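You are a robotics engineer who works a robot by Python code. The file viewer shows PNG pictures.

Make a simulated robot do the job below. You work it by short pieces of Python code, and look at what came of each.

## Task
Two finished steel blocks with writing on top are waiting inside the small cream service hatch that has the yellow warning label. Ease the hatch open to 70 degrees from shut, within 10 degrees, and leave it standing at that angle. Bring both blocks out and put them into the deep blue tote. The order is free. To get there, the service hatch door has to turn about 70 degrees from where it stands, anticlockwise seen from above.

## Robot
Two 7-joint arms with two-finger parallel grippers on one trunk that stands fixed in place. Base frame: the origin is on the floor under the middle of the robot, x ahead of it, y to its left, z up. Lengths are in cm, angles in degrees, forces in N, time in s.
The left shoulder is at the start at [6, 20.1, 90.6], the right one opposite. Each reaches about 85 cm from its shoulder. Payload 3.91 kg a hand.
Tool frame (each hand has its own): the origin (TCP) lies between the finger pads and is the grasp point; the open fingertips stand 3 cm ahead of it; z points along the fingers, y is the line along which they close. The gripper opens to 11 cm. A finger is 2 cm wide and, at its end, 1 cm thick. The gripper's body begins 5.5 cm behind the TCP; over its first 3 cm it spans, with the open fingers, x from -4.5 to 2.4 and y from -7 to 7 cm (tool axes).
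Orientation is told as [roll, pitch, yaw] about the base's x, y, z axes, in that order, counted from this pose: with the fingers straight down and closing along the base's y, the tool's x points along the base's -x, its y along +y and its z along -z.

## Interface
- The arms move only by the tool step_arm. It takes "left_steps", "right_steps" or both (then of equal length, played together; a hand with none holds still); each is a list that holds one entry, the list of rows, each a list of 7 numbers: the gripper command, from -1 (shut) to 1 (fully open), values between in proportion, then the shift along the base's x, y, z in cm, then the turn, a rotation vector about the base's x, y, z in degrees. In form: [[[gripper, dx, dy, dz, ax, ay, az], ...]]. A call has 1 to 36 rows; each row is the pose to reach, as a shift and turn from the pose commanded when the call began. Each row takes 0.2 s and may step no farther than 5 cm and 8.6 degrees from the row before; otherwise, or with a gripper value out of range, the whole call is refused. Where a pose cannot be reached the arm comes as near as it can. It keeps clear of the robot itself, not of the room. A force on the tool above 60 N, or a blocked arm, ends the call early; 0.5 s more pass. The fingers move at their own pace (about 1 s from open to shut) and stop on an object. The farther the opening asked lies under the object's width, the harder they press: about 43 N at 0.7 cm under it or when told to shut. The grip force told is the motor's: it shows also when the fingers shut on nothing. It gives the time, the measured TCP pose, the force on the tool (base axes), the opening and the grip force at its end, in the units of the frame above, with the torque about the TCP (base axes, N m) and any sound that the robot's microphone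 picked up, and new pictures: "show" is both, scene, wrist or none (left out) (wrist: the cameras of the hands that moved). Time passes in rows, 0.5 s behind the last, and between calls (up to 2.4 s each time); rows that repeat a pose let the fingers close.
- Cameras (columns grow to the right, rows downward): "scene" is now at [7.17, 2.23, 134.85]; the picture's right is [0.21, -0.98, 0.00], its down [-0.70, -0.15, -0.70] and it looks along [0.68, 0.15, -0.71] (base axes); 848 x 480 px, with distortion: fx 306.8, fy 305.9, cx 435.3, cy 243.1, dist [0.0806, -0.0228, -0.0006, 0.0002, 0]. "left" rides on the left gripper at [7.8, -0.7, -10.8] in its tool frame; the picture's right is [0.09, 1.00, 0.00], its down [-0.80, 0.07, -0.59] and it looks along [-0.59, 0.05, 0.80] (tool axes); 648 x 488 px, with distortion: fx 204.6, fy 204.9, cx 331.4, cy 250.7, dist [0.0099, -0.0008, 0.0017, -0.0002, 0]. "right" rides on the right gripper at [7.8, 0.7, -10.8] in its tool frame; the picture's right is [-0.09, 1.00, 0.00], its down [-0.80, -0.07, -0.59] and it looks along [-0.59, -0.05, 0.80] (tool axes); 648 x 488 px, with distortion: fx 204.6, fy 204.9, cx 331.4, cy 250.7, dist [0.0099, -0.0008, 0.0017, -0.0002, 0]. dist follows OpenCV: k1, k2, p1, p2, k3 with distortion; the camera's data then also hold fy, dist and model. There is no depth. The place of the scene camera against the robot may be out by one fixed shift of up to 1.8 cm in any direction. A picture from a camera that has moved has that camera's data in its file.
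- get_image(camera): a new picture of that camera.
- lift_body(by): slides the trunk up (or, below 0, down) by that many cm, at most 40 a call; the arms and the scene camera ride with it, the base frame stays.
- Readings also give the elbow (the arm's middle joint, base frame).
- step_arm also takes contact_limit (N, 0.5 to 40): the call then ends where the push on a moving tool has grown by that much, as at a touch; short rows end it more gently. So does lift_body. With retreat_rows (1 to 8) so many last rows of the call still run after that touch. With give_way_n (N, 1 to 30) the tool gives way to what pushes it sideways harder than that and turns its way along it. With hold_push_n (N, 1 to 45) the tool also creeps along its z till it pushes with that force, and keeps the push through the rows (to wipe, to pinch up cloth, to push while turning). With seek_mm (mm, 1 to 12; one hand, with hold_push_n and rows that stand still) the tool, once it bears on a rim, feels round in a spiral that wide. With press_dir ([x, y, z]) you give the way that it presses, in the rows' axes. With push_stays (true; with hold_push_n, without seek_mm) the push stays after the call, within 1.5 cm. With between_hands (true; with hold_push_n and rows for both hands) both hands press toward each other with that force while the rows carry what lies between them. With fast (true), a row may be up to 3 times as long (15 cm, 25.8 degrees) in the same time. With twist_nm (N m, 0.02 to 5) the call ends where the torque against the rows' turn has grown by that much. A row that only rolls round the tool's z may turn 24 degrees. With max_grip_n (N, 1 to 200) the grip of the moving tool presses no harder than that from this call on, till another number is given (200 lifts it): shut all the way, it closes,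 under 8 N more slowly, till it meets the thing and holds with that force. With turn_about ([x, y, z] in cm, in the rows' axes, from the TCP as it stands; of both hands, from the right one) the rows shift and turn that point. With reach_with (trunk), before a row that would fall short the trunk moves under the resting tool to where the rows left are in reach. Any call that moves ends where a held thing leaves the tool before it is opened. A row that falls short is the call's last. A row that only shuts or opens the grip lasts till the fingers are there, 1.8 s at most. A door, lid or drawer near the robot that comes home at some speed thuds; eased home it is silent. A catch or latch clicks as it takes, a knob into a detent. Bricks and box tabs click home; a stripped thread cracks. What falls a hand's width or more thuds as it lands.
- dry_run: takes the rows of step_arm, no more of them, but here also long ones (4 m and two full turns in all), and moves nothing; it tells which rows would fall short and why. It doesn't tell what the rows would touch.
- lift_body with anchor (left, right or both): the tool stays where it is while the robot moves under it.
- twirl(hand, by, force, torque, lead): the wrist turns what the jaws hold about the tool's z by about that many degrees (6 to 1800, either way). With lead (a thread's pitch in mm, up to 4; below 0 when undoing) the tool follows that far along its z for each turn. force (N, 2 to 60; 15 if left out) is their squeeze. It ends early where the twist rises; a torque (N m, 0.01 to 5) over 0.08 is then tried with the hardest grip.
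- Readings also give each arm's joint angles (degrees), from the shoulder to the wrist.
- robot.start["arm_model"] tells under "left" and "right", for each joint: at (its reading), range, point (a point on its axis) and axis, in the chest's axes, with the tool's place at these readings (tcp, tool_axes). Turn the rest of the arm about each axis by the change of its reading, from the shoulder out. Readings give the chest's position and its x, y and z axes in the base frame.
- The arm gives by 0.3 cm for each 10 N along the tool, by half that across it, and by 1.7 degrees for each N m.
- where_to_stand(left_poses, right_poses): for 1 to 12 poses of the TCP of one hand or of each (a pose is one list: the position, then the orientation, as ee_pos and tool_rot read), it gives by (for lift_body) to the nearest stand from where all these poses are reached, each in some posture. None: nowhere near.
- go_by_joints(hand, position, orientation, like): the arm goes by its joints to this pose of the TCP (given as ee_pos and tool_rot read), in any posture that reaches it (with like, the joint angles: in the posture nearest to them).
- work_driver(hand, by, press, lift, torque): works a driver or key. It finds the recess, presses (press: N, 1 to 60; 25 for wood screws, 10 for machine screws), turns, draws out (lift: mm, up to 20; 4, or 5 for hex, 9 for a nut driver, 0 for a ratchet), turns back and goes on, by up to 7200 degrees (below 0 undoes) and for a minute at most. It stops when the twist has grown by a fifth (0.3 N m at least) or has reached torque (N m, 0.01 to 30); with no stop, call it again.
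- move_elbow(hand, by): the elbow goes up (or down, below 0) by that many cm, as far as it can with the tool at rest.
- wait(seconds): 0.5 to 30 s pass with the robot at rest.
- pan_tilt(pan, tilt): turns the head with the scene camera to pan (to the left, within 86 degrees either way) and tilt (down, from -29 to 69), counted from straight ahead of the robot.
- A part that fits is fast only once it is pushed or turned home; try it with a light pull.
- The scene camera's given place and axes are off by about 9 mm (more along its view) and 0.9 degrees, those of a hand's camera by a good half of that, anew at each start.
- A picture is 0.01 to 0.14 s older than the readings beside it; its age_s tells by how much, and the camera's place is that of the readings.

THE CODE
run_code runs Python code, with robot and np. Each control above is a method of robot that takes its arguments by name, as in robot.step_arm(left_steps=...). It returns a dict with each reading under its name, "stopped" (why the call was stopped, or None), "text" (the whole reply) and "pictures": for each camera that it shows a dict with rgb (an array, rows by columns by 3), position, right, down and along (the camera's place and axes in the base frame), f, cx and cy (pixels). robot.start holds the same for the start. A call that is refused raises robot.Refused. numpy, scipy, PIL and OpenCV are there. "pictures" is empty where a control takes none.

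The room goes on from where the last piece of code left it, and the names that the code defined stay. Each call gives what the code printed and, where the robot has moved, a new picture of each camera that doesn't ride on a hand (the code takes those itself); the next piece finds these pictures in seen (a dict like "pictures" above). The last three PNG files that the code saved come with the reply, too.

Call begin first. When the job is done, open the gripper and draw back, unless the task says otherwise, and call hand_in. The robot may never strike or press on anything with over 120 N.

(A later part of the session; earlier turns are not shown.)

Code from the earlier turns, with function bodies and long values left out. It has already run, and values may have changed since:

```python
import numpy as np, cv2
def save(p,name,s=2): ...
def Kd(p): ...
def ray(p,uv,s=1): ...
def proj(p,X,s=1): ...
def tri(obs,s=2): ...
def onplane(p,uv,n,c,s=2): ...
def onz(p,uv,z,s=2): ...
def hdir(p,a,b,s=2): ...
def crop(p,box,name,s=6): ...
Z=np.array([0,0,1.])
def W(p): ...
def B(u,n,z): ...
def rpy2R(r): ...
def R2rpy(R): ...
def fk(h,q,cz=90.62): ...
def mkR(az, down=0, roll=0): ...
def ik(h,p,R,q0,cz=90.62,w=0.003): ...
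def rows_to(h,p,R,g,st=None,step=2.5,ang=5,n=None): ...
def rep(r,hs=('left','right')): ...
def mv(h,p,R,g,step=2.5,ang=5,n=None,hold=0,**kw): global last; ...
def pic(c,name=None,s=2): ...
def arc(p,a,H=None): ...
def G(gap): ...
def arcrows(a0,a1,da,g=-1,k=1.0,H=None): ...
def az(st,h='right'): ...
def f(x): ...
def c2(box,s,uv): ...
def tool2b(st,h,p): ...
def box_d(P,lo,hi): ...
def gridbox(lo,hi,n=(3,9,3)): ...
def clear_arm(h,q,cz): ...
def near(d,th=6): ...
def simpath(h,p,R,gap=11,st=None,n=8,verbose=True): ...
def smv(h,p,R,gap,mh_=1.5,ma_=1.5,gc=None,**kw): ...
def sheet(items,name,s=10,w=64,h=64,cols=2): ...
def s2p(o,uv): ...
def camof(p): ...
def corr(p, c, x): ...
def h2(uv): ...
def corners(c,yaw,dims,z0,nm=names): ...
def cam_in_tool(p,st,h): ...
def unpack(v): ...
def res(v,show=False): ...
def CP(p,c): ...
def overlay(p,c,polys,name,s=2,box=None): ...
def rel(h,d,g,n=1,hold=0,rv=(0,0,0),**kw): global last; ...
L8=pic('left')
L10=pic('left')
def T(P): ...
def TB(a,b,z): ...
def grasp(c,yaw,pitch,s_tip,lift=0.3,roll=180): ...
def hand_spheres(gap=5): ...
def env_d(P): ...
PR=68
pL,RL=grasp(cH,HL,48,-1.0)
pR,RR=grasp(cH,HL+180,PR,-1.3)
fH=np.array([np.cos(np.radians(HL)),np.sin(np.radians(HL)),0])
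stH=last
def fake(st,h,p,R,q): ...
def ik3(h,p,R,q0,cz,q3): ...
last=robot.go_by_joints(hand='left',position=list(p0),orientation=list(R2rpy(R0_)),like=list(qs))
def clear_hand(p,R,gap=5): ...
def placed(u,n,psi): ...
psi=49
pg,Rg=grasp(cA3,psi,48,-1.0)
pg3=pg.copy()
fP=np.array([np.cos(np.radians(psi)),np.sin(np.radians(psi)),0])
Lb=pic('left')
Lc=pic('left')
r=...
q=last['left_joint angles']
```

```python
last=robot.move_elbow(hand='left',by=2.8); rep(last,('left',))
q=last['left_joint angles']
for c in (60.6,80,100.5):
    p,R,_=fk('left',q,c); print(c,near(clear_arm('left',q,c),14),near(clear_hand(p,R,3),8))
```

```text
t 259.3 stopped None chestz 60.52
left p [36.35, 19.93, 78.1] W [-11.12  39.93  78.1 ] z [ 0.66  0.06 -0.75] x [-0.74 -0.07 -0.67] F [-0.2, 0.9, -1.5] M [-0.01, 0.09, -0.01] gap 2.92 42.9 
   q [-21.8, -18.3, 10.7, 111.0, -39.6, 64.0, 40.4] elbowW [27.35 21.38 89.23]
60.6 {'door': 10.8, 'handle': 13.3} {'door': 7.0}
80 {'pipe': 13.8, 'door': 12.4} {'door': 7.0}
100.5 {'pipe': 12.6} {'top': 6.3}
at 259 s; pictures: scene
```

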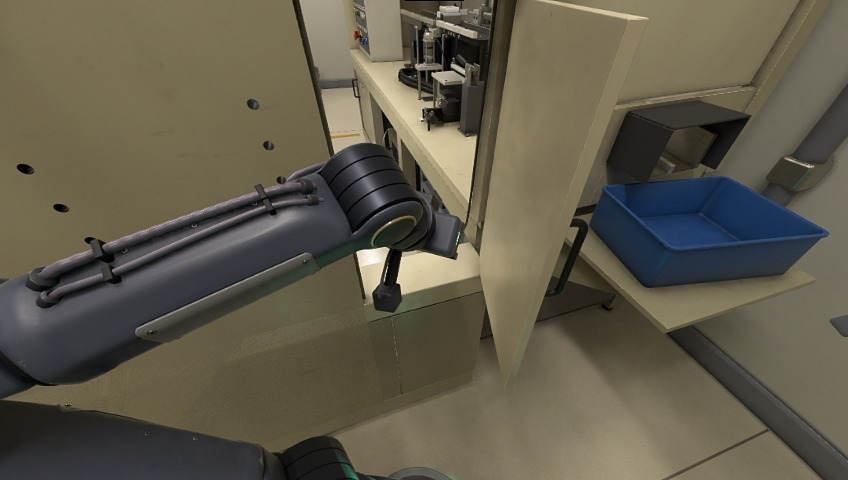

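```python
last=robot.lift_body(by=20); last=robot.lift_body(by=20); rep(last)
last=robot.pan_tilt(pan=0,tilt=45)
r=smv('left',pL,RL,2.9,gc=-1,step=1.0,ang=2.5)
r=smv('right',pR+5*fH,RR,5.0,step=1.0,ang=2.5)
r=mv('right',pR+0.6*fH-0.2*Z,RR,G(4.6),step=0.4,contact_limit=4)
Ra=pic('right');Sa=pic('scene')
overlay(Ra,'right',[],'a',s=6,box=(240,160,440,310))
overlay(Sa,'scene',[],'c',s=8,box=(400,150,550,270))
print(stH['left_ee_pos'],stH['right_ee_pos'],last['left_ee_pos'],last['right_ee_pos'])
```

```text
t 265.3 stopped None chestz 100.26
left p [36.44, 20.08, 118.02] W [-11.08  40.1  118.02] z [ 0.66  0.06 -0.75] x [-0.74 -0.07 -0.67] F [0.3, -0.5, -2.2] M [0.01, 0.02, 0.04] gap 2.92 43.7 
   q [-21.4, -18.3, 11.0, 110.7, -39.3, 64.1, 40.1] elbowW [ 27.87  21.69 129.14]
right p [45.89, -30.17, 118.95] W [-53.64  11.77 118.95] z [ 0.26  0.26 -0.93] x [-0.66 -0.66 -0.37] F [0.6, -0.7, -0.3] M [-0.01, 0.0, -0.02] gap 4.23 0.1 
   q [14.2, 7.2, 14.0, 69.7, -5.8, 88.1, -48.6] elbowW [-30.39 -15.6  131.76]
sim hand {} arm {} q [-37.   6.  -6.  94.  17.  65. -56.] e 0.0
t 274.0 stopped None chestz 100.26
left p [37.59, -0.11, 118.11] W [-26.33  26.83 118.11] z [ 0.12 -0.66 -0.74] x [-0.13  0.73 -0.67] F [0.1, 0.7, -2.1] M [0.05, -0.03, 0.0] gap 2.92 42.5 
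   q [-39.2, 5.2, -8.6, 93.9, 17.3, 64.5, -55.9] elbowW [ 15.5   26.68 132.29]
  >> left joints allow a turn about the tool's z of: [110.0, -230.0]
   actual arm clearance {}
sim hand {} arm {} q [ -0.  12.  29.  77.  -3.  94. -71.] e 0.0
t 279.1 stopped None chestz 100.26
right p [39.21, -10.52, 118.42] W [-34.91  20.71 118.42] z [-0.06  0.37 -0.93] x [ 0.16 -0.91 -0.38] F [0.1, 0.3, -0.7] M [0.01, 0.01, 0.01] gap 5.05 0.1 
   q [-0.7, 11.8, 28.3, 77.5, -2.4, 94.4, -70.9] elbowW [-31.4  -12.78 131.5 ]
  >> right joints allow a turn about the tool's z of: [250.0, -140.0]
   actual arm clearance {}
t 281.9 stopped None chestz 100.26
right p [38.58, -5.62, 118.1] W [-30.97  23.69 118.1 ] z [-0.07  0.37 -0.93] x [ 0.16 -0.91 -0.37] F [-0.7, 0.5, -0.9] M [0.0, 0.0, 0.03] gap 4.62 0.2 
   q [-6.2, 14.6, 30.2, 78.3, -3.7, 91.1, -63.6] elbowW [-32.05 -10.99 131.67]
  >> right joints allow a turn about the tool's z of: [240.0, -150.0]
[37.35, -0.07, 118.12] [38.28, -5.04, 117.86] [37.43, -0.08, 118.11] [38.58, -5.62, 118.1]
at 282 s; pictures: scene, a.png, c.png
```

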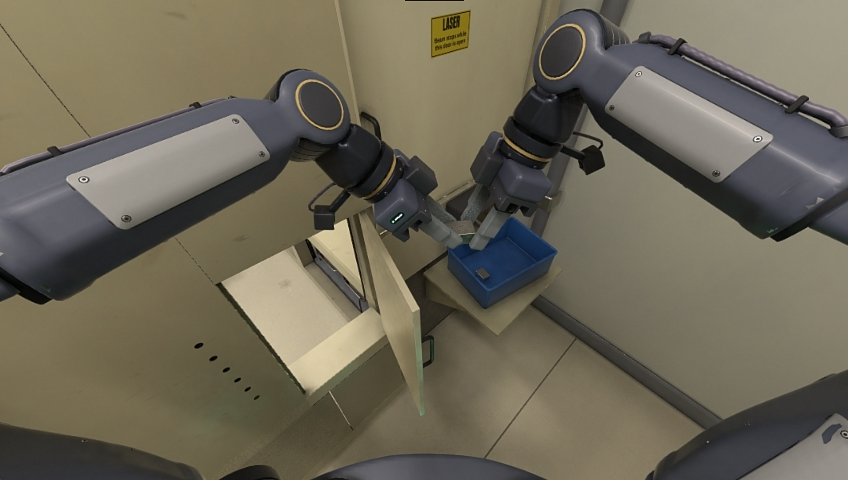

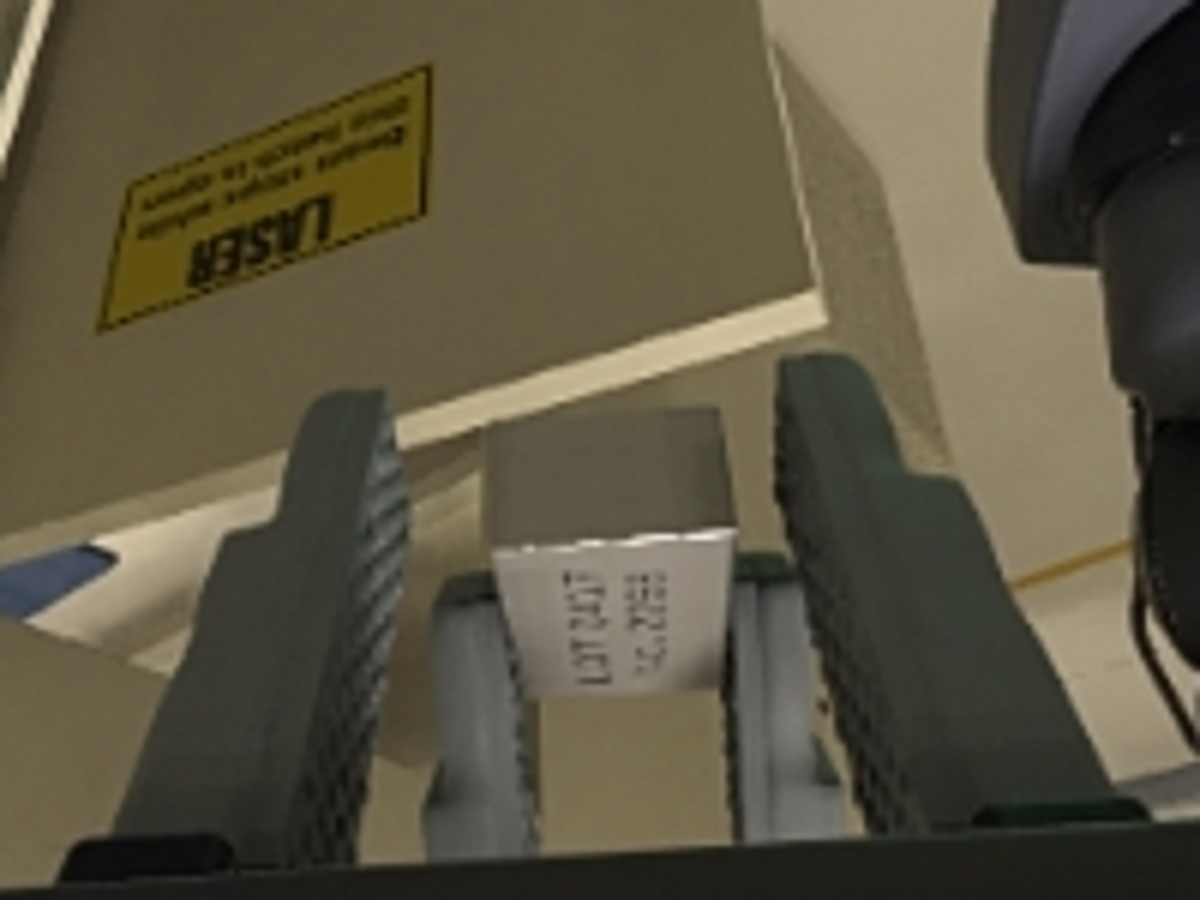

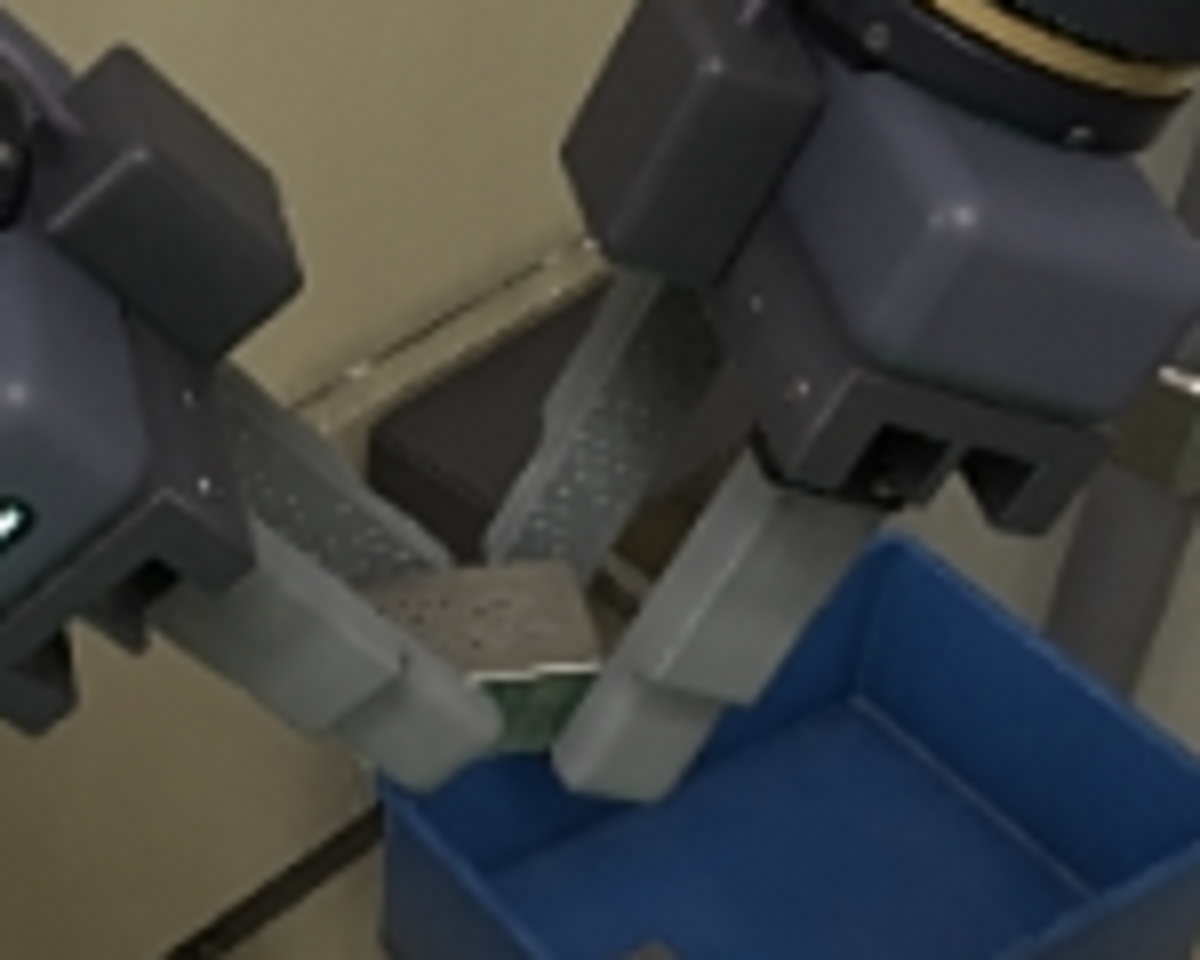

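```python
r=rel('right',-0.35*fH-0.3*Z+0.22*RR[:,1],G(4.6),n=3,contact_limit=4)
last=robot.step_arm(right_steps=[[[-1,0,0,0,0,0,0]]*4],max_grip_n=45); rep(last)
Rb=pic('right');Sb=pic('scene')
overlay(Rb,'right',[],'a',s=6,box=(240,160,440,310)); overlay(Sb,'scene',[],'b',s=8,box=(400,150,550,270))
```

```text
t 282.9 stopped None chestz 100.26
right p [38.4, -5.37, 117.83] W [-30.66  23.73 117.83] z [-0.07  0.37 -0.93] x [ 0.16 -0.91 -0.38] F [0.3, -0.7, 1.3] M [0.0, 0.01, 0.01] gap 4.62 0.1 
   q [-6.4, 14.3, 30.3, 79.2, -3.6, 90.4, -63.3] elbowW [-32.13 -10.92 131.38]
  >> right joints allow a turn about the tool's z of: [240.0, -150.0]
t 284.3 stopped None chestz 100.26
left p [37.39, -0.09, 118.09] W [-26.18  26.7  118.09] z [ 0.12 -0.66 -0.74] x [-0.13  0.73 -0.67] F [-1.6, 0.3, -3.5] M [0.08, 0.0, -0.06] gap 2.92 43.0 
   q [-39.3, 5.2, -8.5, 94.1, 17.3, 64.4, -55.8] elbowW [ 15.5   26.68 132.29]
right p [38.35, -5.38, 117.83] W [-30.63  23.69 117.83] z [-0.07  0.37 -0.93] x [ 0.16 -0.91 -0.38] F [1.6, 0.6, 0.7] M [0.05, 0.0, -0.06] gap 2.97 42.7 
   q [-6.3, 14.3, 30.3, 79.2, -3.5, 90.4, -63.2] elbowW [-32.13 -10.92 131.38]
  >> right joints allow a turn about the tool's z of: [240.0, -150.0]
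at 284 s; pictures: scene, a.png, b.png
```

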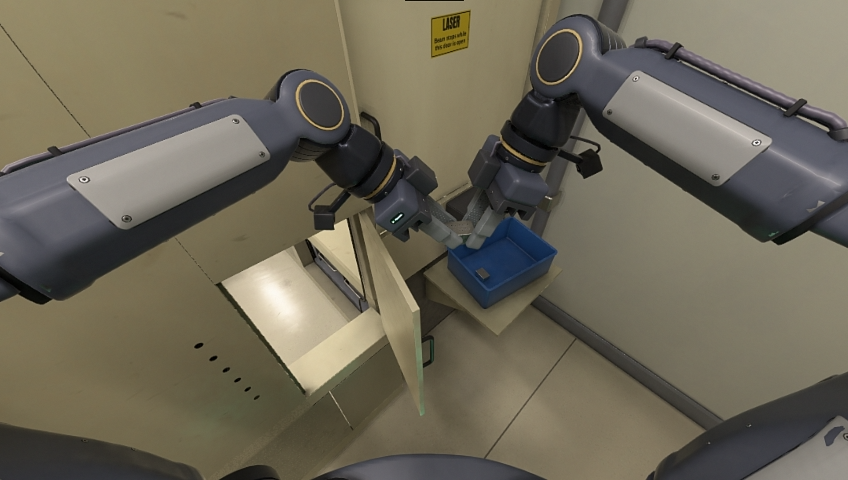

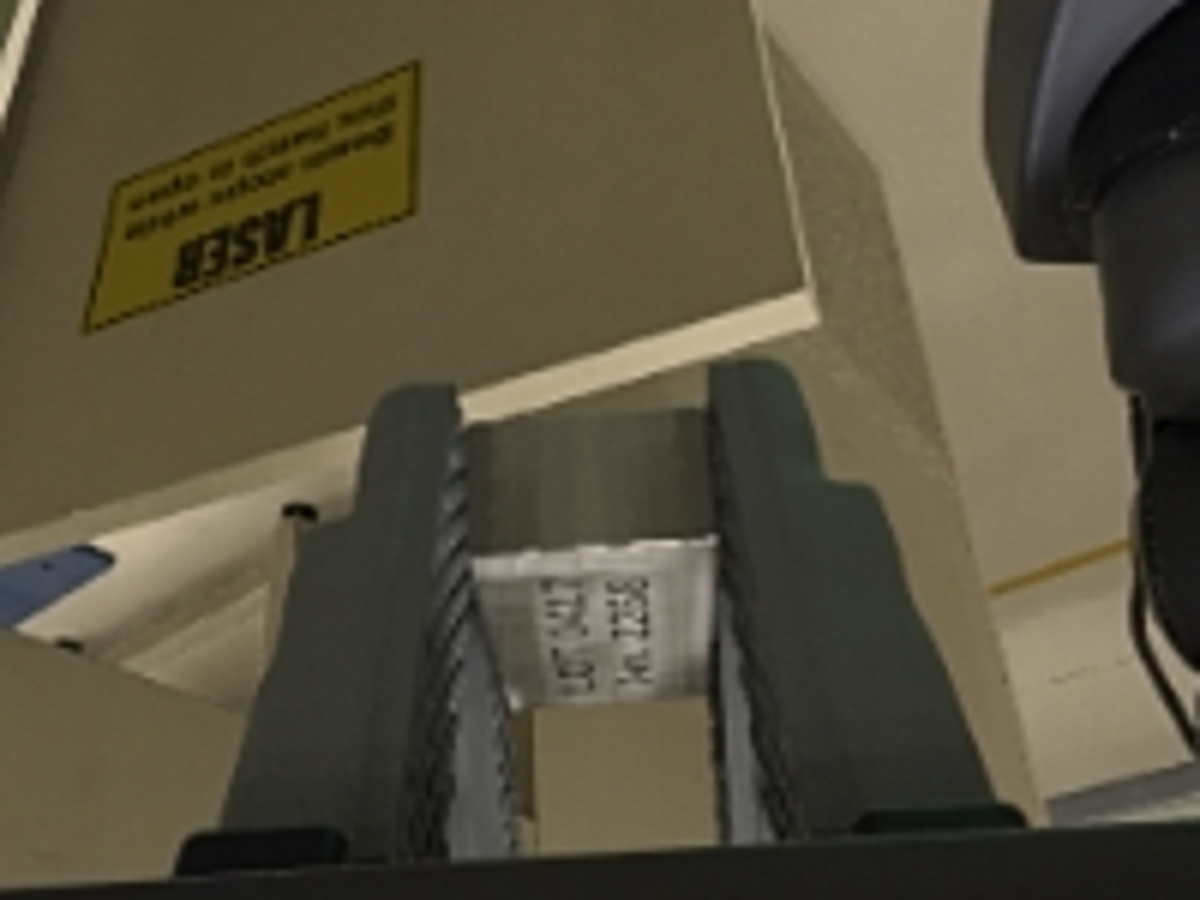

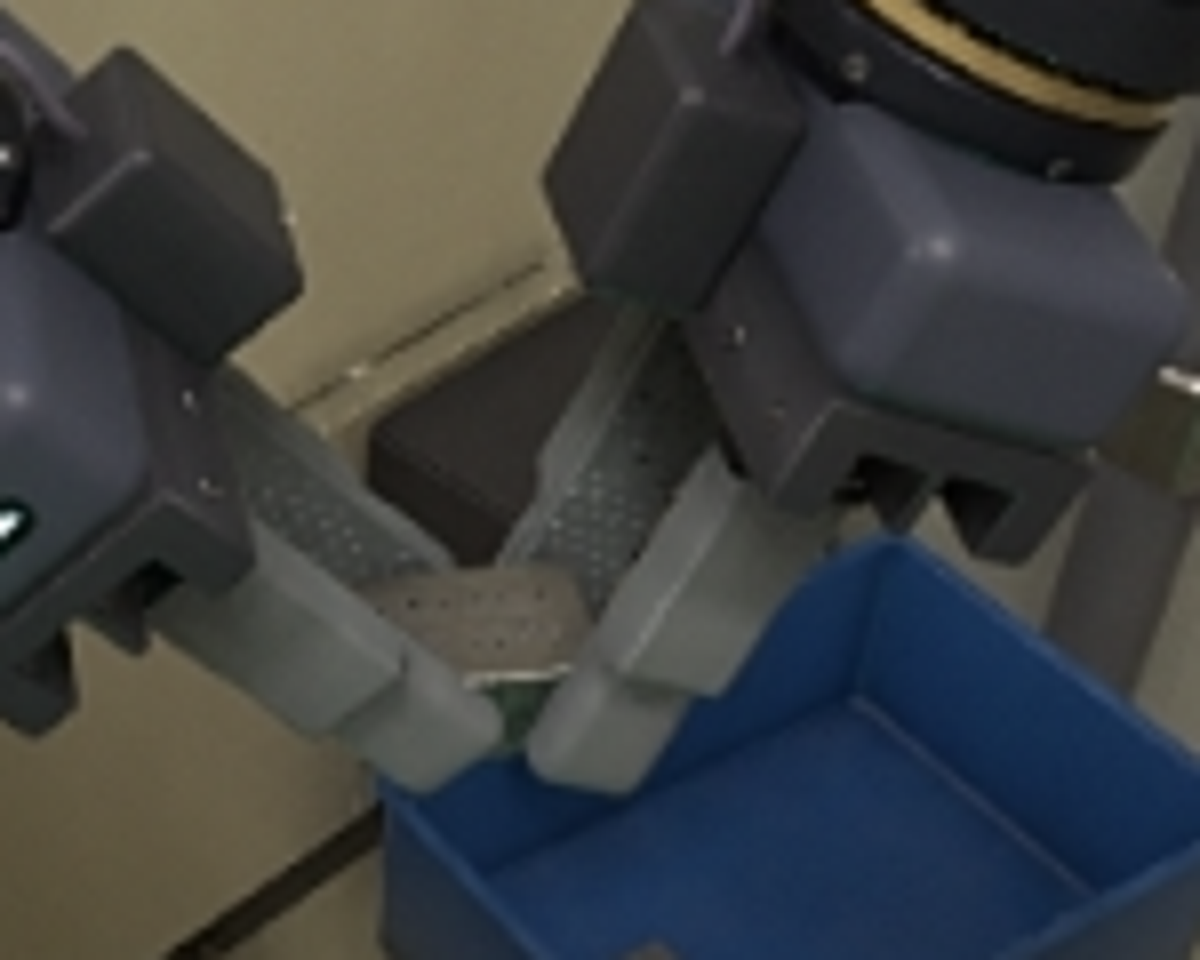

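```python
rel('right',[0,0,0],G(4.0),hold=3)
r=rel('right',-0.25*fH,G(4.0),n=3,contact_limit=4)
last=robot.step_arm(right_steps=[[[-1,0,0,0,0,0,0]]*4],max_grip_n=45); rep(last)
Rb=pic('right');Sb=pic('scene')
overlay(Rb,'right',[],'a',s=6,box=(240,160,440,310)); overlay(Sb,'scene',[],'b',s=8,box=(400,150,550,270))
```

```text
t 285.7 stopped None chestz 100.26
right p [38.38, -5.38, 117.8] W [-30.66  23.71 117.8 ] z [-0.07  0.37 -0.93] x [ 0.16 -0.91 -0.38] F [-0.8, -0.3, -0.5] M [0.0, 0.01, 0.04] gap 3.99 0.0 
   q [-6.3, 14.3, 30.3, 79.2, -3.5, 90.4, -63.2] elbowW [-32.13 -10.92 131.38]
  >> right joints allow a turn about the tool's z of: [240.0, -150.0]
t 286.8 stopped None chestz 100.26
right p [38.42, -5.24, 117.81] W [-30.58  23.84 117.81] z [-0.07  0.37 -0.93] x [ 0.16 -0.91 -0.38] F [0.6, -0.2, -0.9] M [0.03, 0.0, -0.02] gap 3.99 0.1 
   q [-6.7, 14.5, 30.4, 79.2, -3.6, 90.3, -62.8] elbowW [-31.93 -10.93 131.57]
  >> right joints allow a turn about the tool's z of: [240.0, -150.0]
t 288.2 stopped None chestz 100.26
left p [37.43, -0.07, 118.11] W [-26.19  26.74 118.11] z [ 0.12 -0.67 -0.74] x [-0.13  0.72 -0.68] F [0.4, 0.3, -2.3] M [0.04, 0.04, 0.0] gap 2.92 42.9 
   q [-39.0, 5.1, -8.6, 94.2, 17.8, 64.4, -56.2] elbowW [ 15.72  27.01 132.51]
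right p [38.44, -5.24, 117.84] W [-30.6   23.85 117.84] z [-0.07  0.37 -0.93] x [ 0.16 -0.91 -0.38] F [0.2, 0.8, -0.6] M [-0.01, 0.0, 0.03] gap 2.92 42.9 
   q [-6.7, 14.6, 30.4, 79.0, -3.6, 90.4, -62.8] elbowW [-31.93 -10.93 131.57]
  >> right joints allow a turn about the tool's z of: [240.0, -150.0]
at 288 s; pictures: scene, a.png, b.png
```

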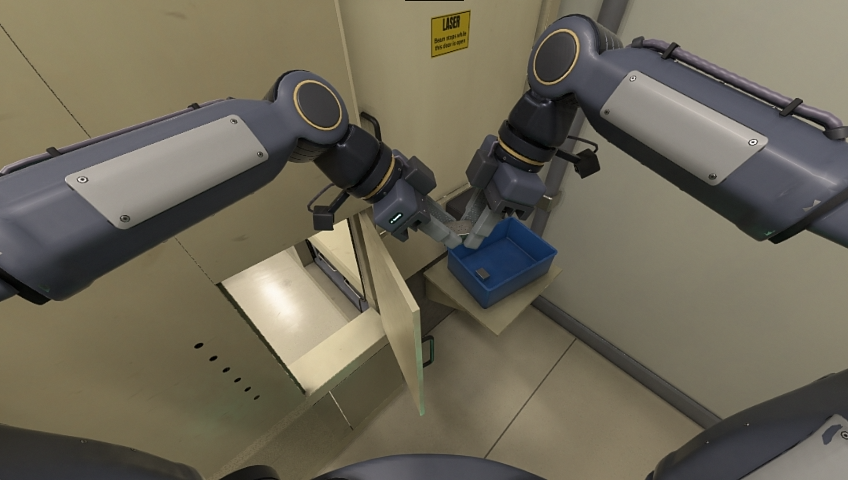

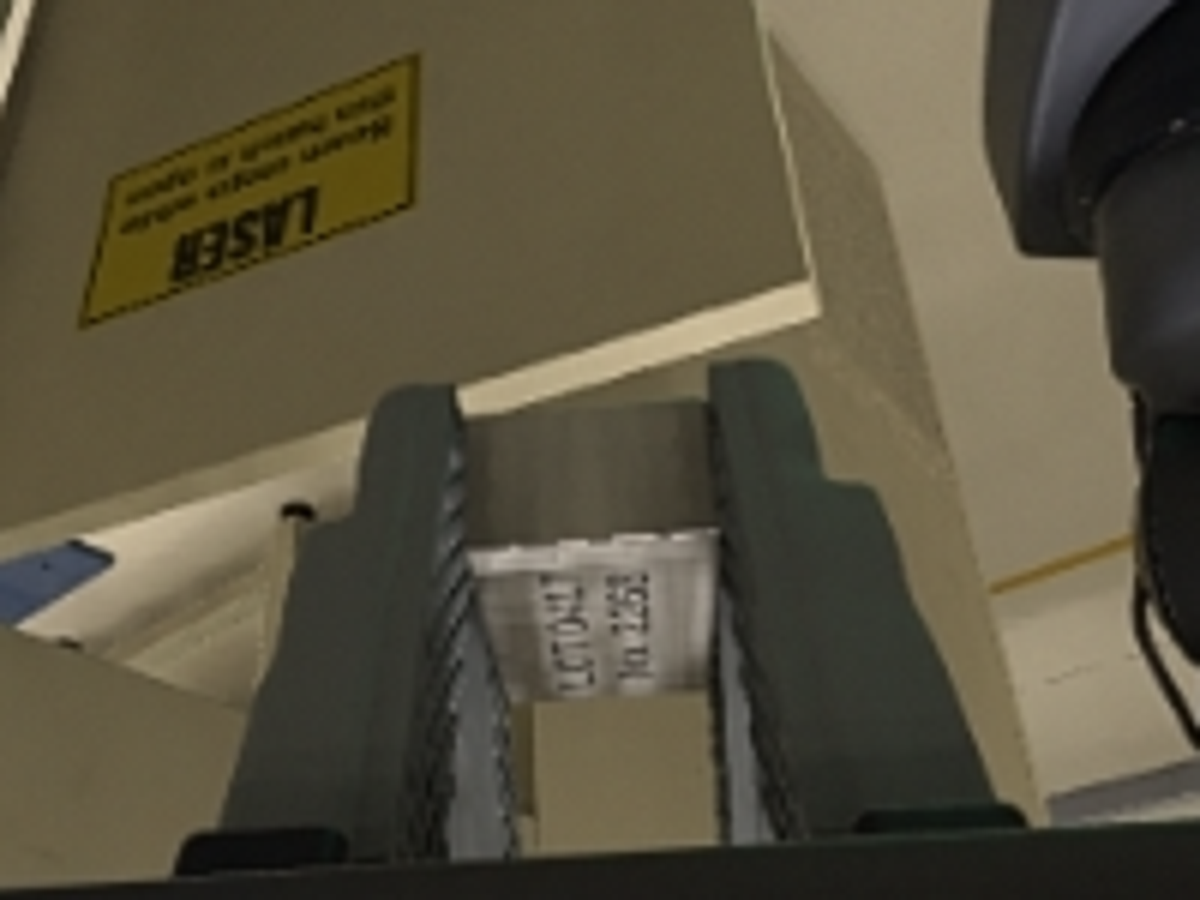

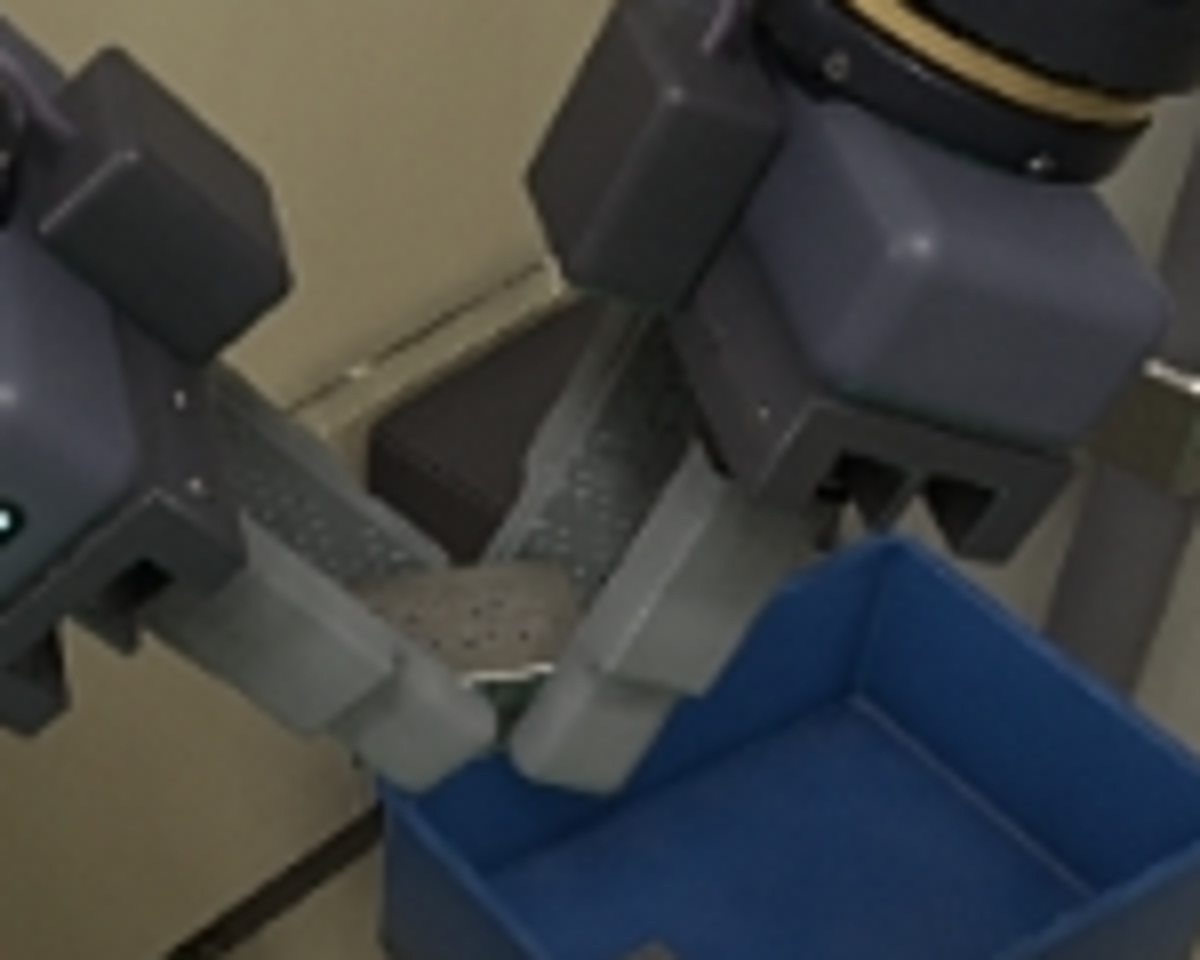

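```python
last=robot.step_arm(left_steps=[[[G(4.5),0,0,0,0,0,0]]*4]); rep(last)
rel('left',-7*fH+1*Z,G(4.5),n=12)
rep(last,('right',))
Rc2=pic('right')
oa=sheet([(Rb,(338,240)),(Rc2,(338,240))],'a.png',s=7,w=100,h=90)
```

```text
t 289.6 stopped None chestz 100.26
left p [37.46, -0.07, 118.15] W [-26.21  26.76 118.15] z [ 0.12 -0.67 -0.74] x [-0.13  0.72 -0.68] F [0.2, -0.6, 0.0] M [-0.03, -0.01, 0.02] gap 4.54 0.1 
   q [-39.0, 5.1, -8.6, 94.1, 17.8, 64.5, -56.2] elbowW [ 15.72  27.01 132.51]
right p [38.44, -5.23, 117.79] W [-30.59  23.86 117.79] z [-0.07  0.37 -0.93] x [ 0.16 -0.91 -0.38] F [0.0, -0.2, 0.3] M [-0.05, 0.01, 0.02] gap 2.92 43.0 
   q [-6.7, 14.6, 30.4, 79.1, -3.7, 90.4, -62.7] elbowW [-32.06 -10.87 131.23]
  >> left joints allow a turn about the tool's z of: [110.0, -230.0]
t 292.5 stopped None chestz 100.26
left p [36.26, 6.77, 119.09] W [-20.48  30.68 119.09] z [ 0.12 -0.67 -0.74] x [-0.13  0.72 -0.68] F [0.0, 0.1, 0.1] M [0.0, 0.04, 0.01] gap 4.54 0.1 
   q [-34.5, -2.1, -11.8, 95.4, 17.9, 72.3, -61.9] elbowW [ 19.79  26.44 131.67]
  >> left joints allow a turn about the tool's z of: [110.0, -230.0]
t 292.5 stopped None chestz 100.26
right p [38.44, -5.22, 117.79] W [-30.58  23.87 117.79] z [-0.07  0.37 -0.93] x [ 0.16 -0.91 -0.37] F [0.2, -0.3, 0.0] M [-0.04, -0.01, -0.01] gap 2.92 43.0 
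   q [-6.7, 14.6, 30.4, 79.1, -3.7, 90.4, -62.7] elbowW [-32.06 -10.87 131.23]
  >> left joints allow a turn about the tool's z of: [110.0, -230.0]
at 293 s; pictures: scene, a.png
```

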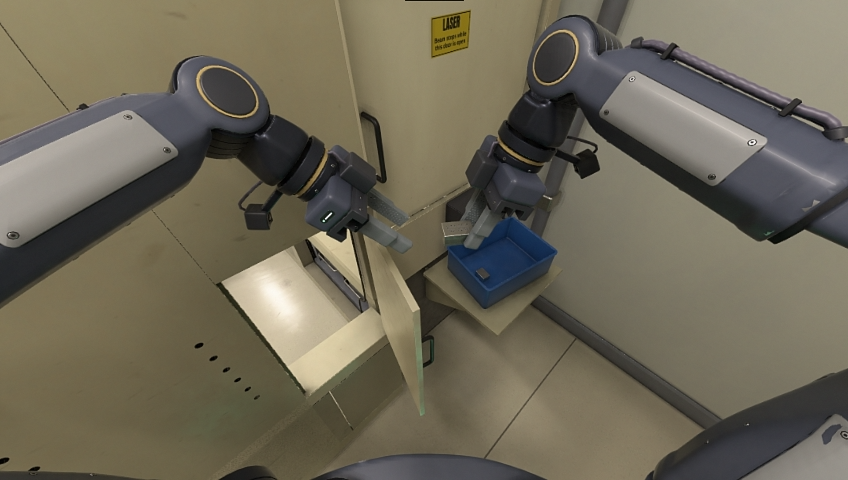

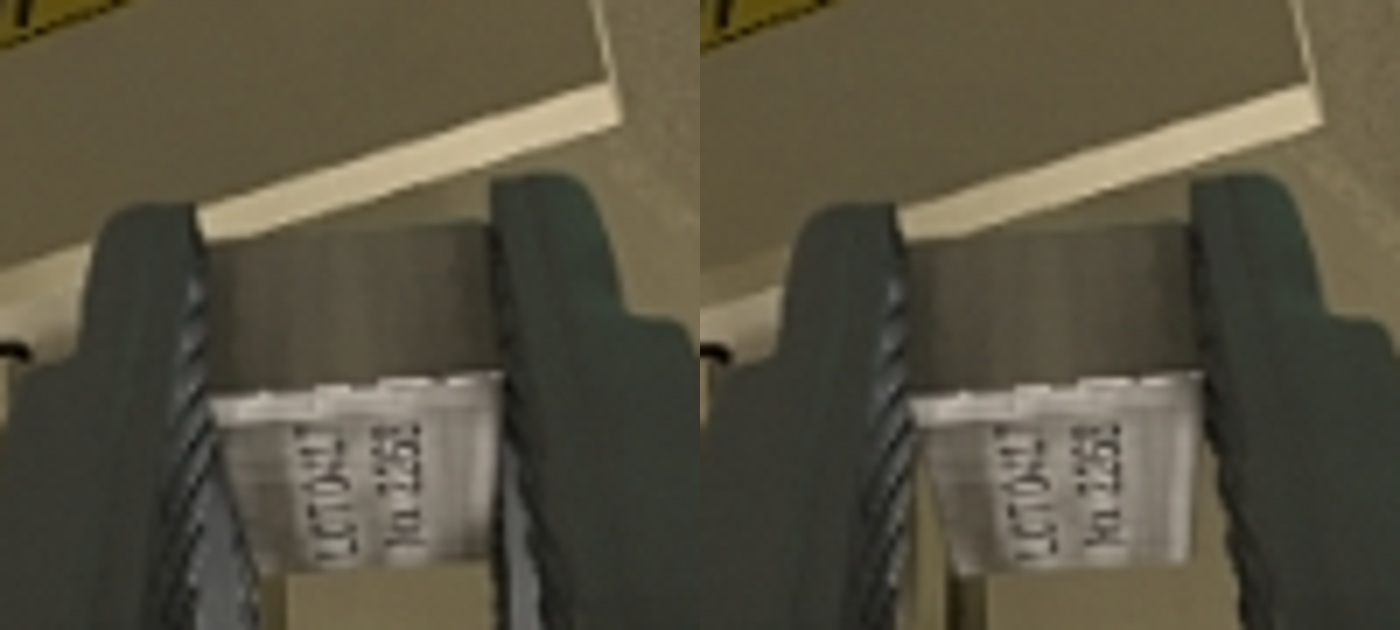

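```python
smv('left',B(-9,38,118),mkR(0,50,180),4.5,step=1.2,ang=3)
smv('right',[58,-26,117],mkR(35,PR,180),3,gc=-1,step=1.0,ang=2.5)
for c in (95,90,85,80):
    p,R,_=fk('left',last['left_joint angles'],c); print(c,near(clear_arm('left',last['left_joint angles'],c),8),near(clear_hand(p,R,4.5),8))
last=robot.lift_body(by=-19); rep(last)
pT2,RT=grasp(TB(-0.9,-0.5,60.6),34,71,-1.2,lift=0.2)
print(pT2,np.linalg.norm((pT2-20.5*RT[:,2])[:2]-[6,-20.1]),near(clear_hand(pT2,RT,4.2)))
smv('right',pT2+Z*14+np.array([-2.5,0,0]),RT,3,gc=-1,step=1.0,ang=2.5)
Rd=pic('right','a')
rf=CP(Rd,'right')
pa=pT2+Z*9+np.array([-0.8,0,0])
rows=rows_to('right',pa,RT,-1,n=5); p0=np.array(last['right_ee_pos'])
rows+=[[-1]+list(pa+(pT2-pa)*t-p0)+rows[-1][4:] for t in np.linspace(0.1,1.05,10)]
print(robot.dry_run(right_steps=[rows])['text'])
```

```text
sim hand {} arm {} q [ -6. -25.  20. 112. -27.  63.  26.] e 0.0
t 298.4 stopped None chestz 100.53
left p [33.39, 20.04, 117.99] W [ -8.98  37.89 117.99] z [ 0.64 -0.   -0.77] x [-0.77  0.   -0.64] F [-1.4, -0.4, -0.3] M [0.04, 0.03, -0.02] gap 4.54 0.0 
   q [-11.9, -24.5, 16.4, 112.8, -28.8, 63.6, 27.8] elbowW [ 29.49  18.   128.6 ]
  >> left joints allow a turn about the tool's z of: [220.0, -200.0]
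   actual arm clearance {}
sim hand {} arm {} q [  3.  27.  12.  51. -14.  85. -32.] e 0.0
t 304.7 stopped None chestz 100.53
right p [57.87, -25.9, 116.88] W [-58.95  23.33 116.88] z [ 0.31  0.21 -0.93] x [-0.76 -0.53 -0.37] F [-0.4, -0.3, -0.3] M [-0.03, 0.06, 0.03] gap 2.91 43.3 
   q [2.7, 26.5, 11.2, 51.9, -13.8, 84.9, -32.5] elbowW [-37.22  -6.69 128.59]
  >> right joints allow a turn about the tool's z of: [210.0, -150.0]
   actual arm clearance {}
95 {} {'top': 7.9}
90 {} {'top': 7.9}
85 {} {}
80 {} {}
t 307.6 stopped None chestz 81.76
left p [33.28, 20.12, 99.0] W [-8.84 37.87 99.  ] z [ 0.64 -0.01 -0.77] x [-0.77  0.   -0.64] F [-0.2, 0.6, -1.0] M [0.01, -0.01, 0.0] gap 4.54 0.1 
   q [-12.4, -24.4, 16.0, 113.0, -29.1, 63.5, 28.0] elbowW [ 29.32  17.79 109.43]
right p [57.84, -26.09, 98.0] W [-59.07  23.17  98.  ] z [ 0.31  0.21 -0.93] x [-0.76 -0.53 -0.37] F [0.3, -0.8, 0.9] M [-0.03, 0.04, 0.02] gap 2.91 42.9 
   q [3.7, 26.6, 12.9, 52.1, -14.6, 84.7, -32.2] elbowW [-37.15  -6.85 109.73]
[ 75.3  -22.01  63.84] 64.01203131159781 {'shelf': 1.0, 'chute': 4.8, 'tote': 0.9}
sim hand {} arm {} q [  2.  63.  10.  25. -18.  77. -34.] e 0.0
t 313.7 stopped None chestz 81.76
right p [72.73, -21.94, 77.8] W [-66.5   36.73  77.8 ] z [ 0.27  0.18 -0.94] x [-0.78 -0.53 -0.33] F [-0.4, -0.1, -0.3] M [-0.04, 0.03, 0.01] gap 2.91 42.4 
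   q [2.1, 61.9, 9.4, 27.3, -17.7, 75.6, -33.4] elbowW [-44.06   6.84  96.36]
  >> right joints allow a turn about the tool's z of: [210.0, -140.0]
   actual arm clearance {}
every row is in reach
at 314 s; pictures: scene, a.png
```

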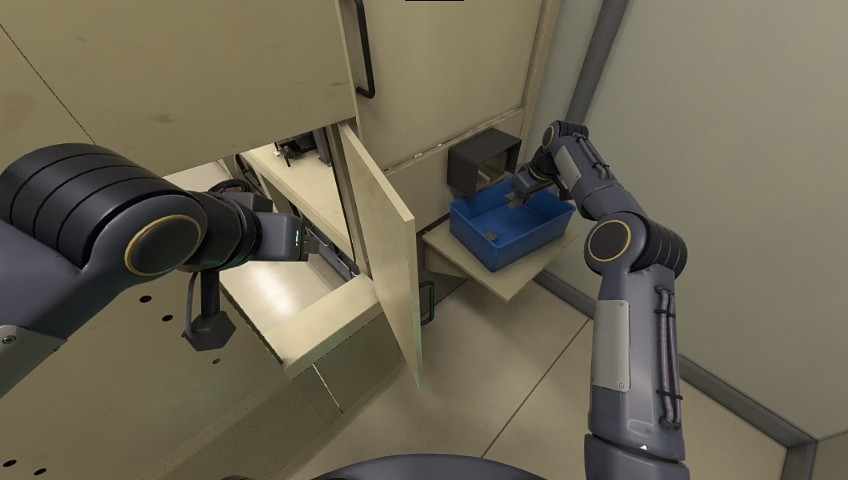

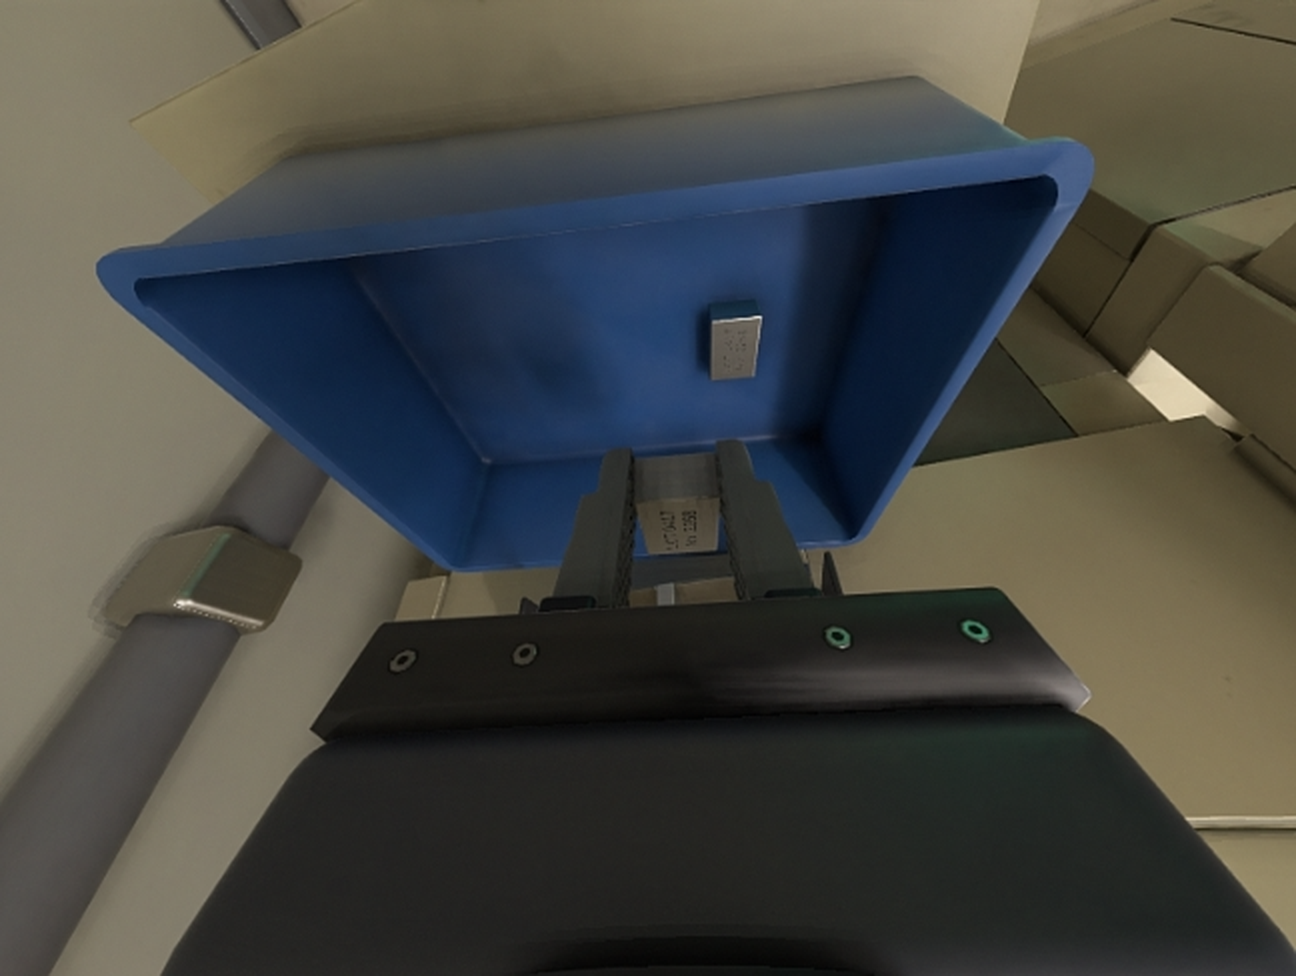

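```python
print('block1',[T(onz(rf,uv,62.5)) for uv in [(711,319),(762,316),(756,377),(711,379)]])
r=smv('right',pa,RT,3,gc=-1,step=0.6,ang=2.5,contact_limit=5)
if r and not r['stopped']: r=smv('right',pT2+Z*2.0,RT,3,gc=-1,mh_=1,step=0.5,contact_limit=4)
Re=pic('right','a')
if r and not r['stopped']:
    rel('right',[0,0,-2.6],-1,n=20,hold=2,contact_limit=3.5)
    last=robot.wait(seconds=1); rep(last,('right',))
```

```text
block1 [array([-5.06, -1.68, 62.5 ]), array([-8.06, -1.55, 62.5 ]), array([-8.13,  2.84, 62.5 ]), array([-5.09,  2.66, 62.5 ])]
sim hand {'chute': 5.2, 'tote': 5.8} arm {} q [  3.  70.   9.  19. -18.  75. -36.] e 0.0
t 316.2 stopped None chestz 81.71
right p [74.58, -21.86, 72.88] W [-67.73  38.11  72.88] z [ 0.27  0.18 -0.95] x [-0.78 -0.53 -0.32] F [-0.7, -0.2, 0.2] M [-0.06, 0.03, -0.02] gap 2.91 42.8 
   q [2.7, 70.2, 8.9, 19.3, -17.8, 75.1, -35.4] elbowW [-44.81   8.98  91.79]
  >> right joints allow a turn about the tool's z of: [210.0, -140.0]
   actual arm clearance {}
sim hand {'shelf': 3.0, 'chute': 4.6, 'tote': 2.0} arm {} q [  5.  76.   9.  19. -18.  69. -37.] e 0.0
t 319.6 stopped None chestz 81.72
right p [75.3, -22.05, 65.68] W [-68.37  38.49  65.68] z [ 0.27  0.19 -0.94] x [-0.78 -0.53 -0.33] F [0.5, 0.8, -0.2] M [-0.06, 0.03, -0.06] gap 2.91 42.7 
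   q [5.3, 75.2, 9.0, 21.2, -17.4, 67.7, -36.8] elbowW [-45.41   9.21  88.77]
  >> right joints allow a turn about the tool's z of: [210.0, -140.0]
   actual arm clearance {}
t 324.1 stopped stopped in row 20 (right hand): the force on the tool changed by as much as was asked; the commanded pose now lies on the row's line, as far along as the tool got chestz 81.71
right p [75.13, -22.01, 63.69] W [-68.22  38.4   63.69] z [ 0.27  0.19 -0.94] x [-0.78 -0.53 -0.33] F [1.2, -0.1, 0.2] M [0.0, 0.01, -0.03] gap 2.91 43.3 
   q [6.0, 76.3, 8.8, 22.6, -17.3, 65.1, -37.0] elbowW [-45.77   9.45  88.06]
  >> right joints allow a turn about the tool's z of: [210.0, -140.0]
  >> stopped in row 20 (right hand): the force on the tool changed by as much as was asked; the commanded pose now lies on the row's line, as far along as the tool got
t 325.1 stopped None chestz 81.72
right p [75.13, -22.01, 63.69] W [-68.22  38.4   63.69] z [ 0.27  0.19 -0.94] x [-0.78 -0.53 -0.33] F [1.0, 0.0, -0.3] M [-0.07, 0.0, 0.03] gap 2.91 42.9 
   q [6.0, 76.3, 8.8, 22.6, -17.3, 65.1, -37.0] elbowW [-45.77   9.45  88.06]
at 325 s; pictures: scene, a.png
```

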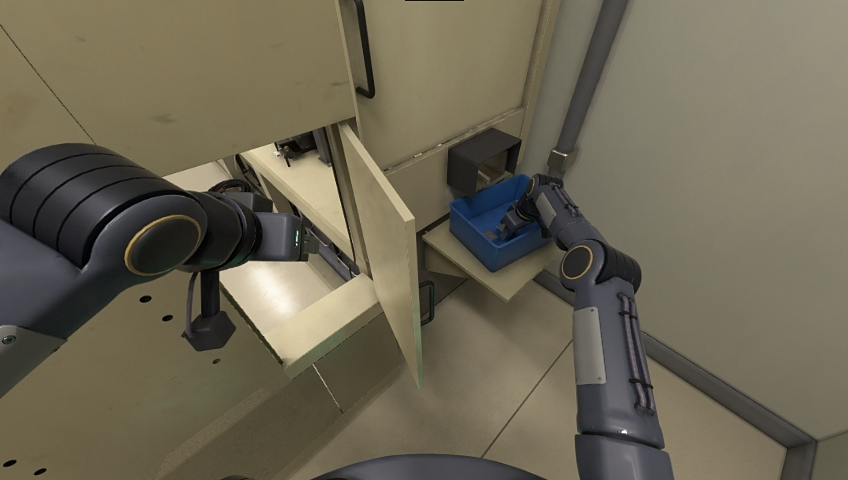

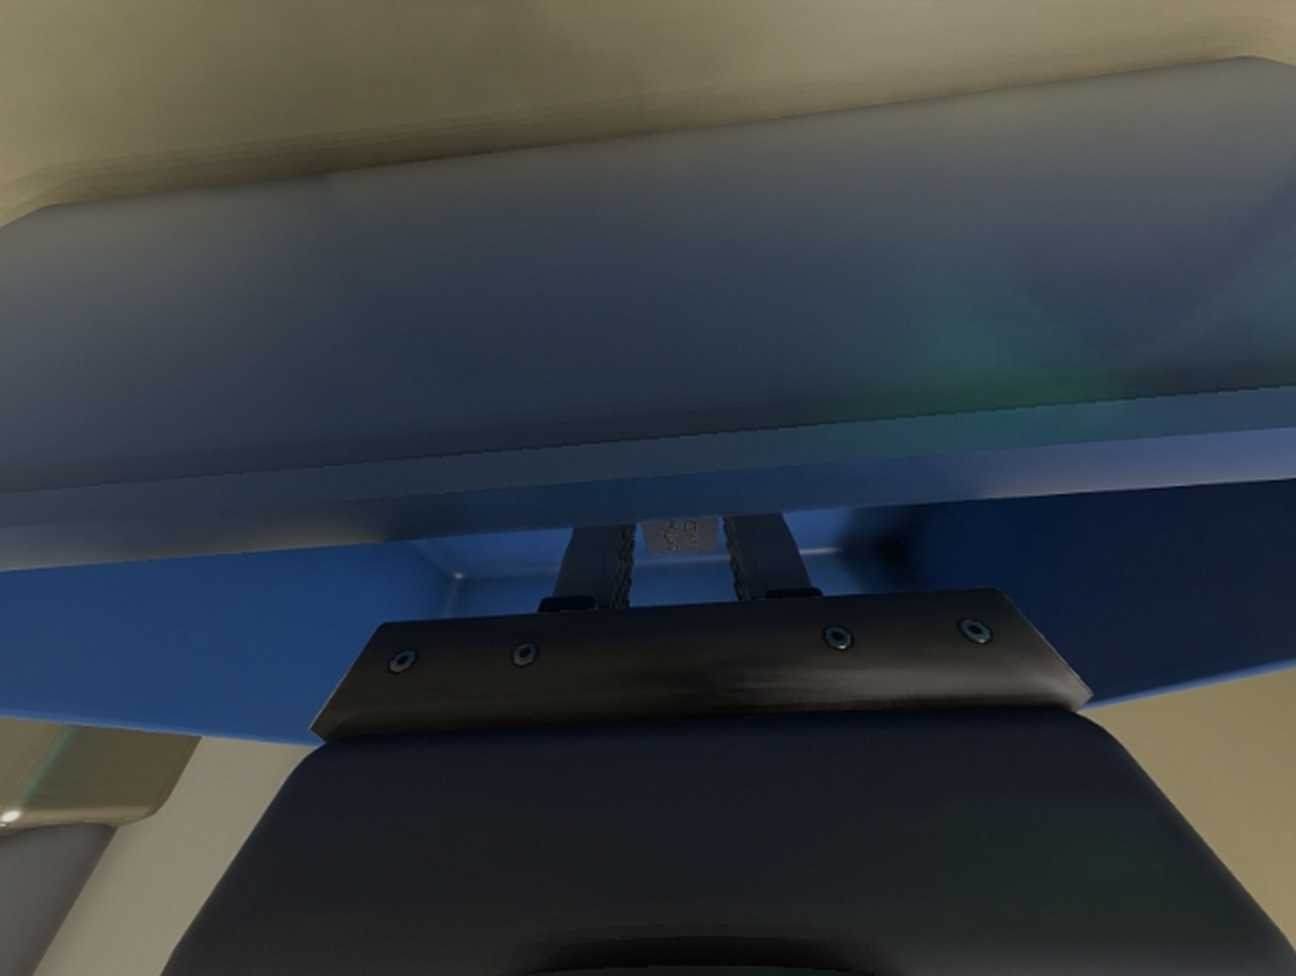

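```python
rel('right',[0,0,0.1],G(4.0),n=1,hold=4)
r=rel('right',[0,0,4],G(4.0),n=10,contact_limit=5)
r=smv('right',pa,RT,4.0,step=0.6,contact_limit=5)
r=smv('right',pT2+Z*14+np.array([-2.5,0,0]),RT,4.0,step=0.8)
Rg_=pic('right','a')
```

```text
t 326.2 stopped None chestz 81.72
right p [75.22, -22.01, 63.8] W [-68.29  38.46  63.8 ] z [ 0.27  0.19 -0.94] x [-0.78 -0.53 -0.33] F [0.1, -0.3, 0.2] M [0.02, -0.01, -0.03] gap 4.05 0.0 
   q [6.0, 76.2, 8.8, 22.5, -17.3, 65.3, -36.9] elbowW [-45.77   9.45  88.06]
  >> right joints allow a turn about the tool's z of: [210.0, -140.0]
t 328.7 stopped None chestz 81.72
right p [75.35, -21.92, 67.73] W [-68.31  38.62  67.73] z [ 0.27  0.19 -0.94] x [-0.78 -0.53 -0.33] F [0.7, -0.2, 0.4] M [0.03, 0.02, 0.02] gap 4.05 0.2 
   q [4.6, 73.9, 8.7, 20.4, -17.1, 69.8, -36.6] elbowW [-45.28   9.51  89.62]
  >> right joints allow a turn about the tool's z of: [210.0, -140.0]
sim hand {'shelf': 5.5, 'chute': 4.6, 'tote': 3.5} arm {} q [  3.  70.   9.  19. -17.  75. -36.] e 0.0
t 331.3 stopped None chestz 81.71
right p [74.37, -22.01, 72.99] W [-67.69  37.85  72.99] z [ 0.27  0.19 -0.95] x [-0.78 -0.53 -0.33] F [-0.9, -0.5, -0.1] M [-0.01, 0.01, 0.02] gap 4.05 0.0 
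   q [2.9, 69.9, 8.5, 19.5, -16.9, 75.3, -35.8] elbowW [-44.7    9.02  91.91]
  >> right joints allow a turn about the tool's z of: [210.0, -140.0]
   actual arm clearance {}
sim hand {'chute': 5.4, 'tote': 5.7} arm {} q [  2.  63.   8.  25. -17.  77. -34.] e 0.0
t 333.1 stopped None chestz 81.72
right p [72.86, -22.18, 77.7] W [-66.76  36.65  77.7 ] z [ 0.27  0.18 -0.95] x [-0.78 -0.53 -0.33] F [-0.3, -0.5, 1.4] M [0.01, 0.0, 0.0] gap 4.05 0.1 
   q [1.7, 62.4, 8.1, 26.0, -17.1, 76.1, -34.1] elbowW [-43.92   7.25  96.14]
  >> right joints allow a turn about the tool's z of: [210.0, -140.0]
   actual arm clearance {}
at 333 s; pictures: scene, a.png
```

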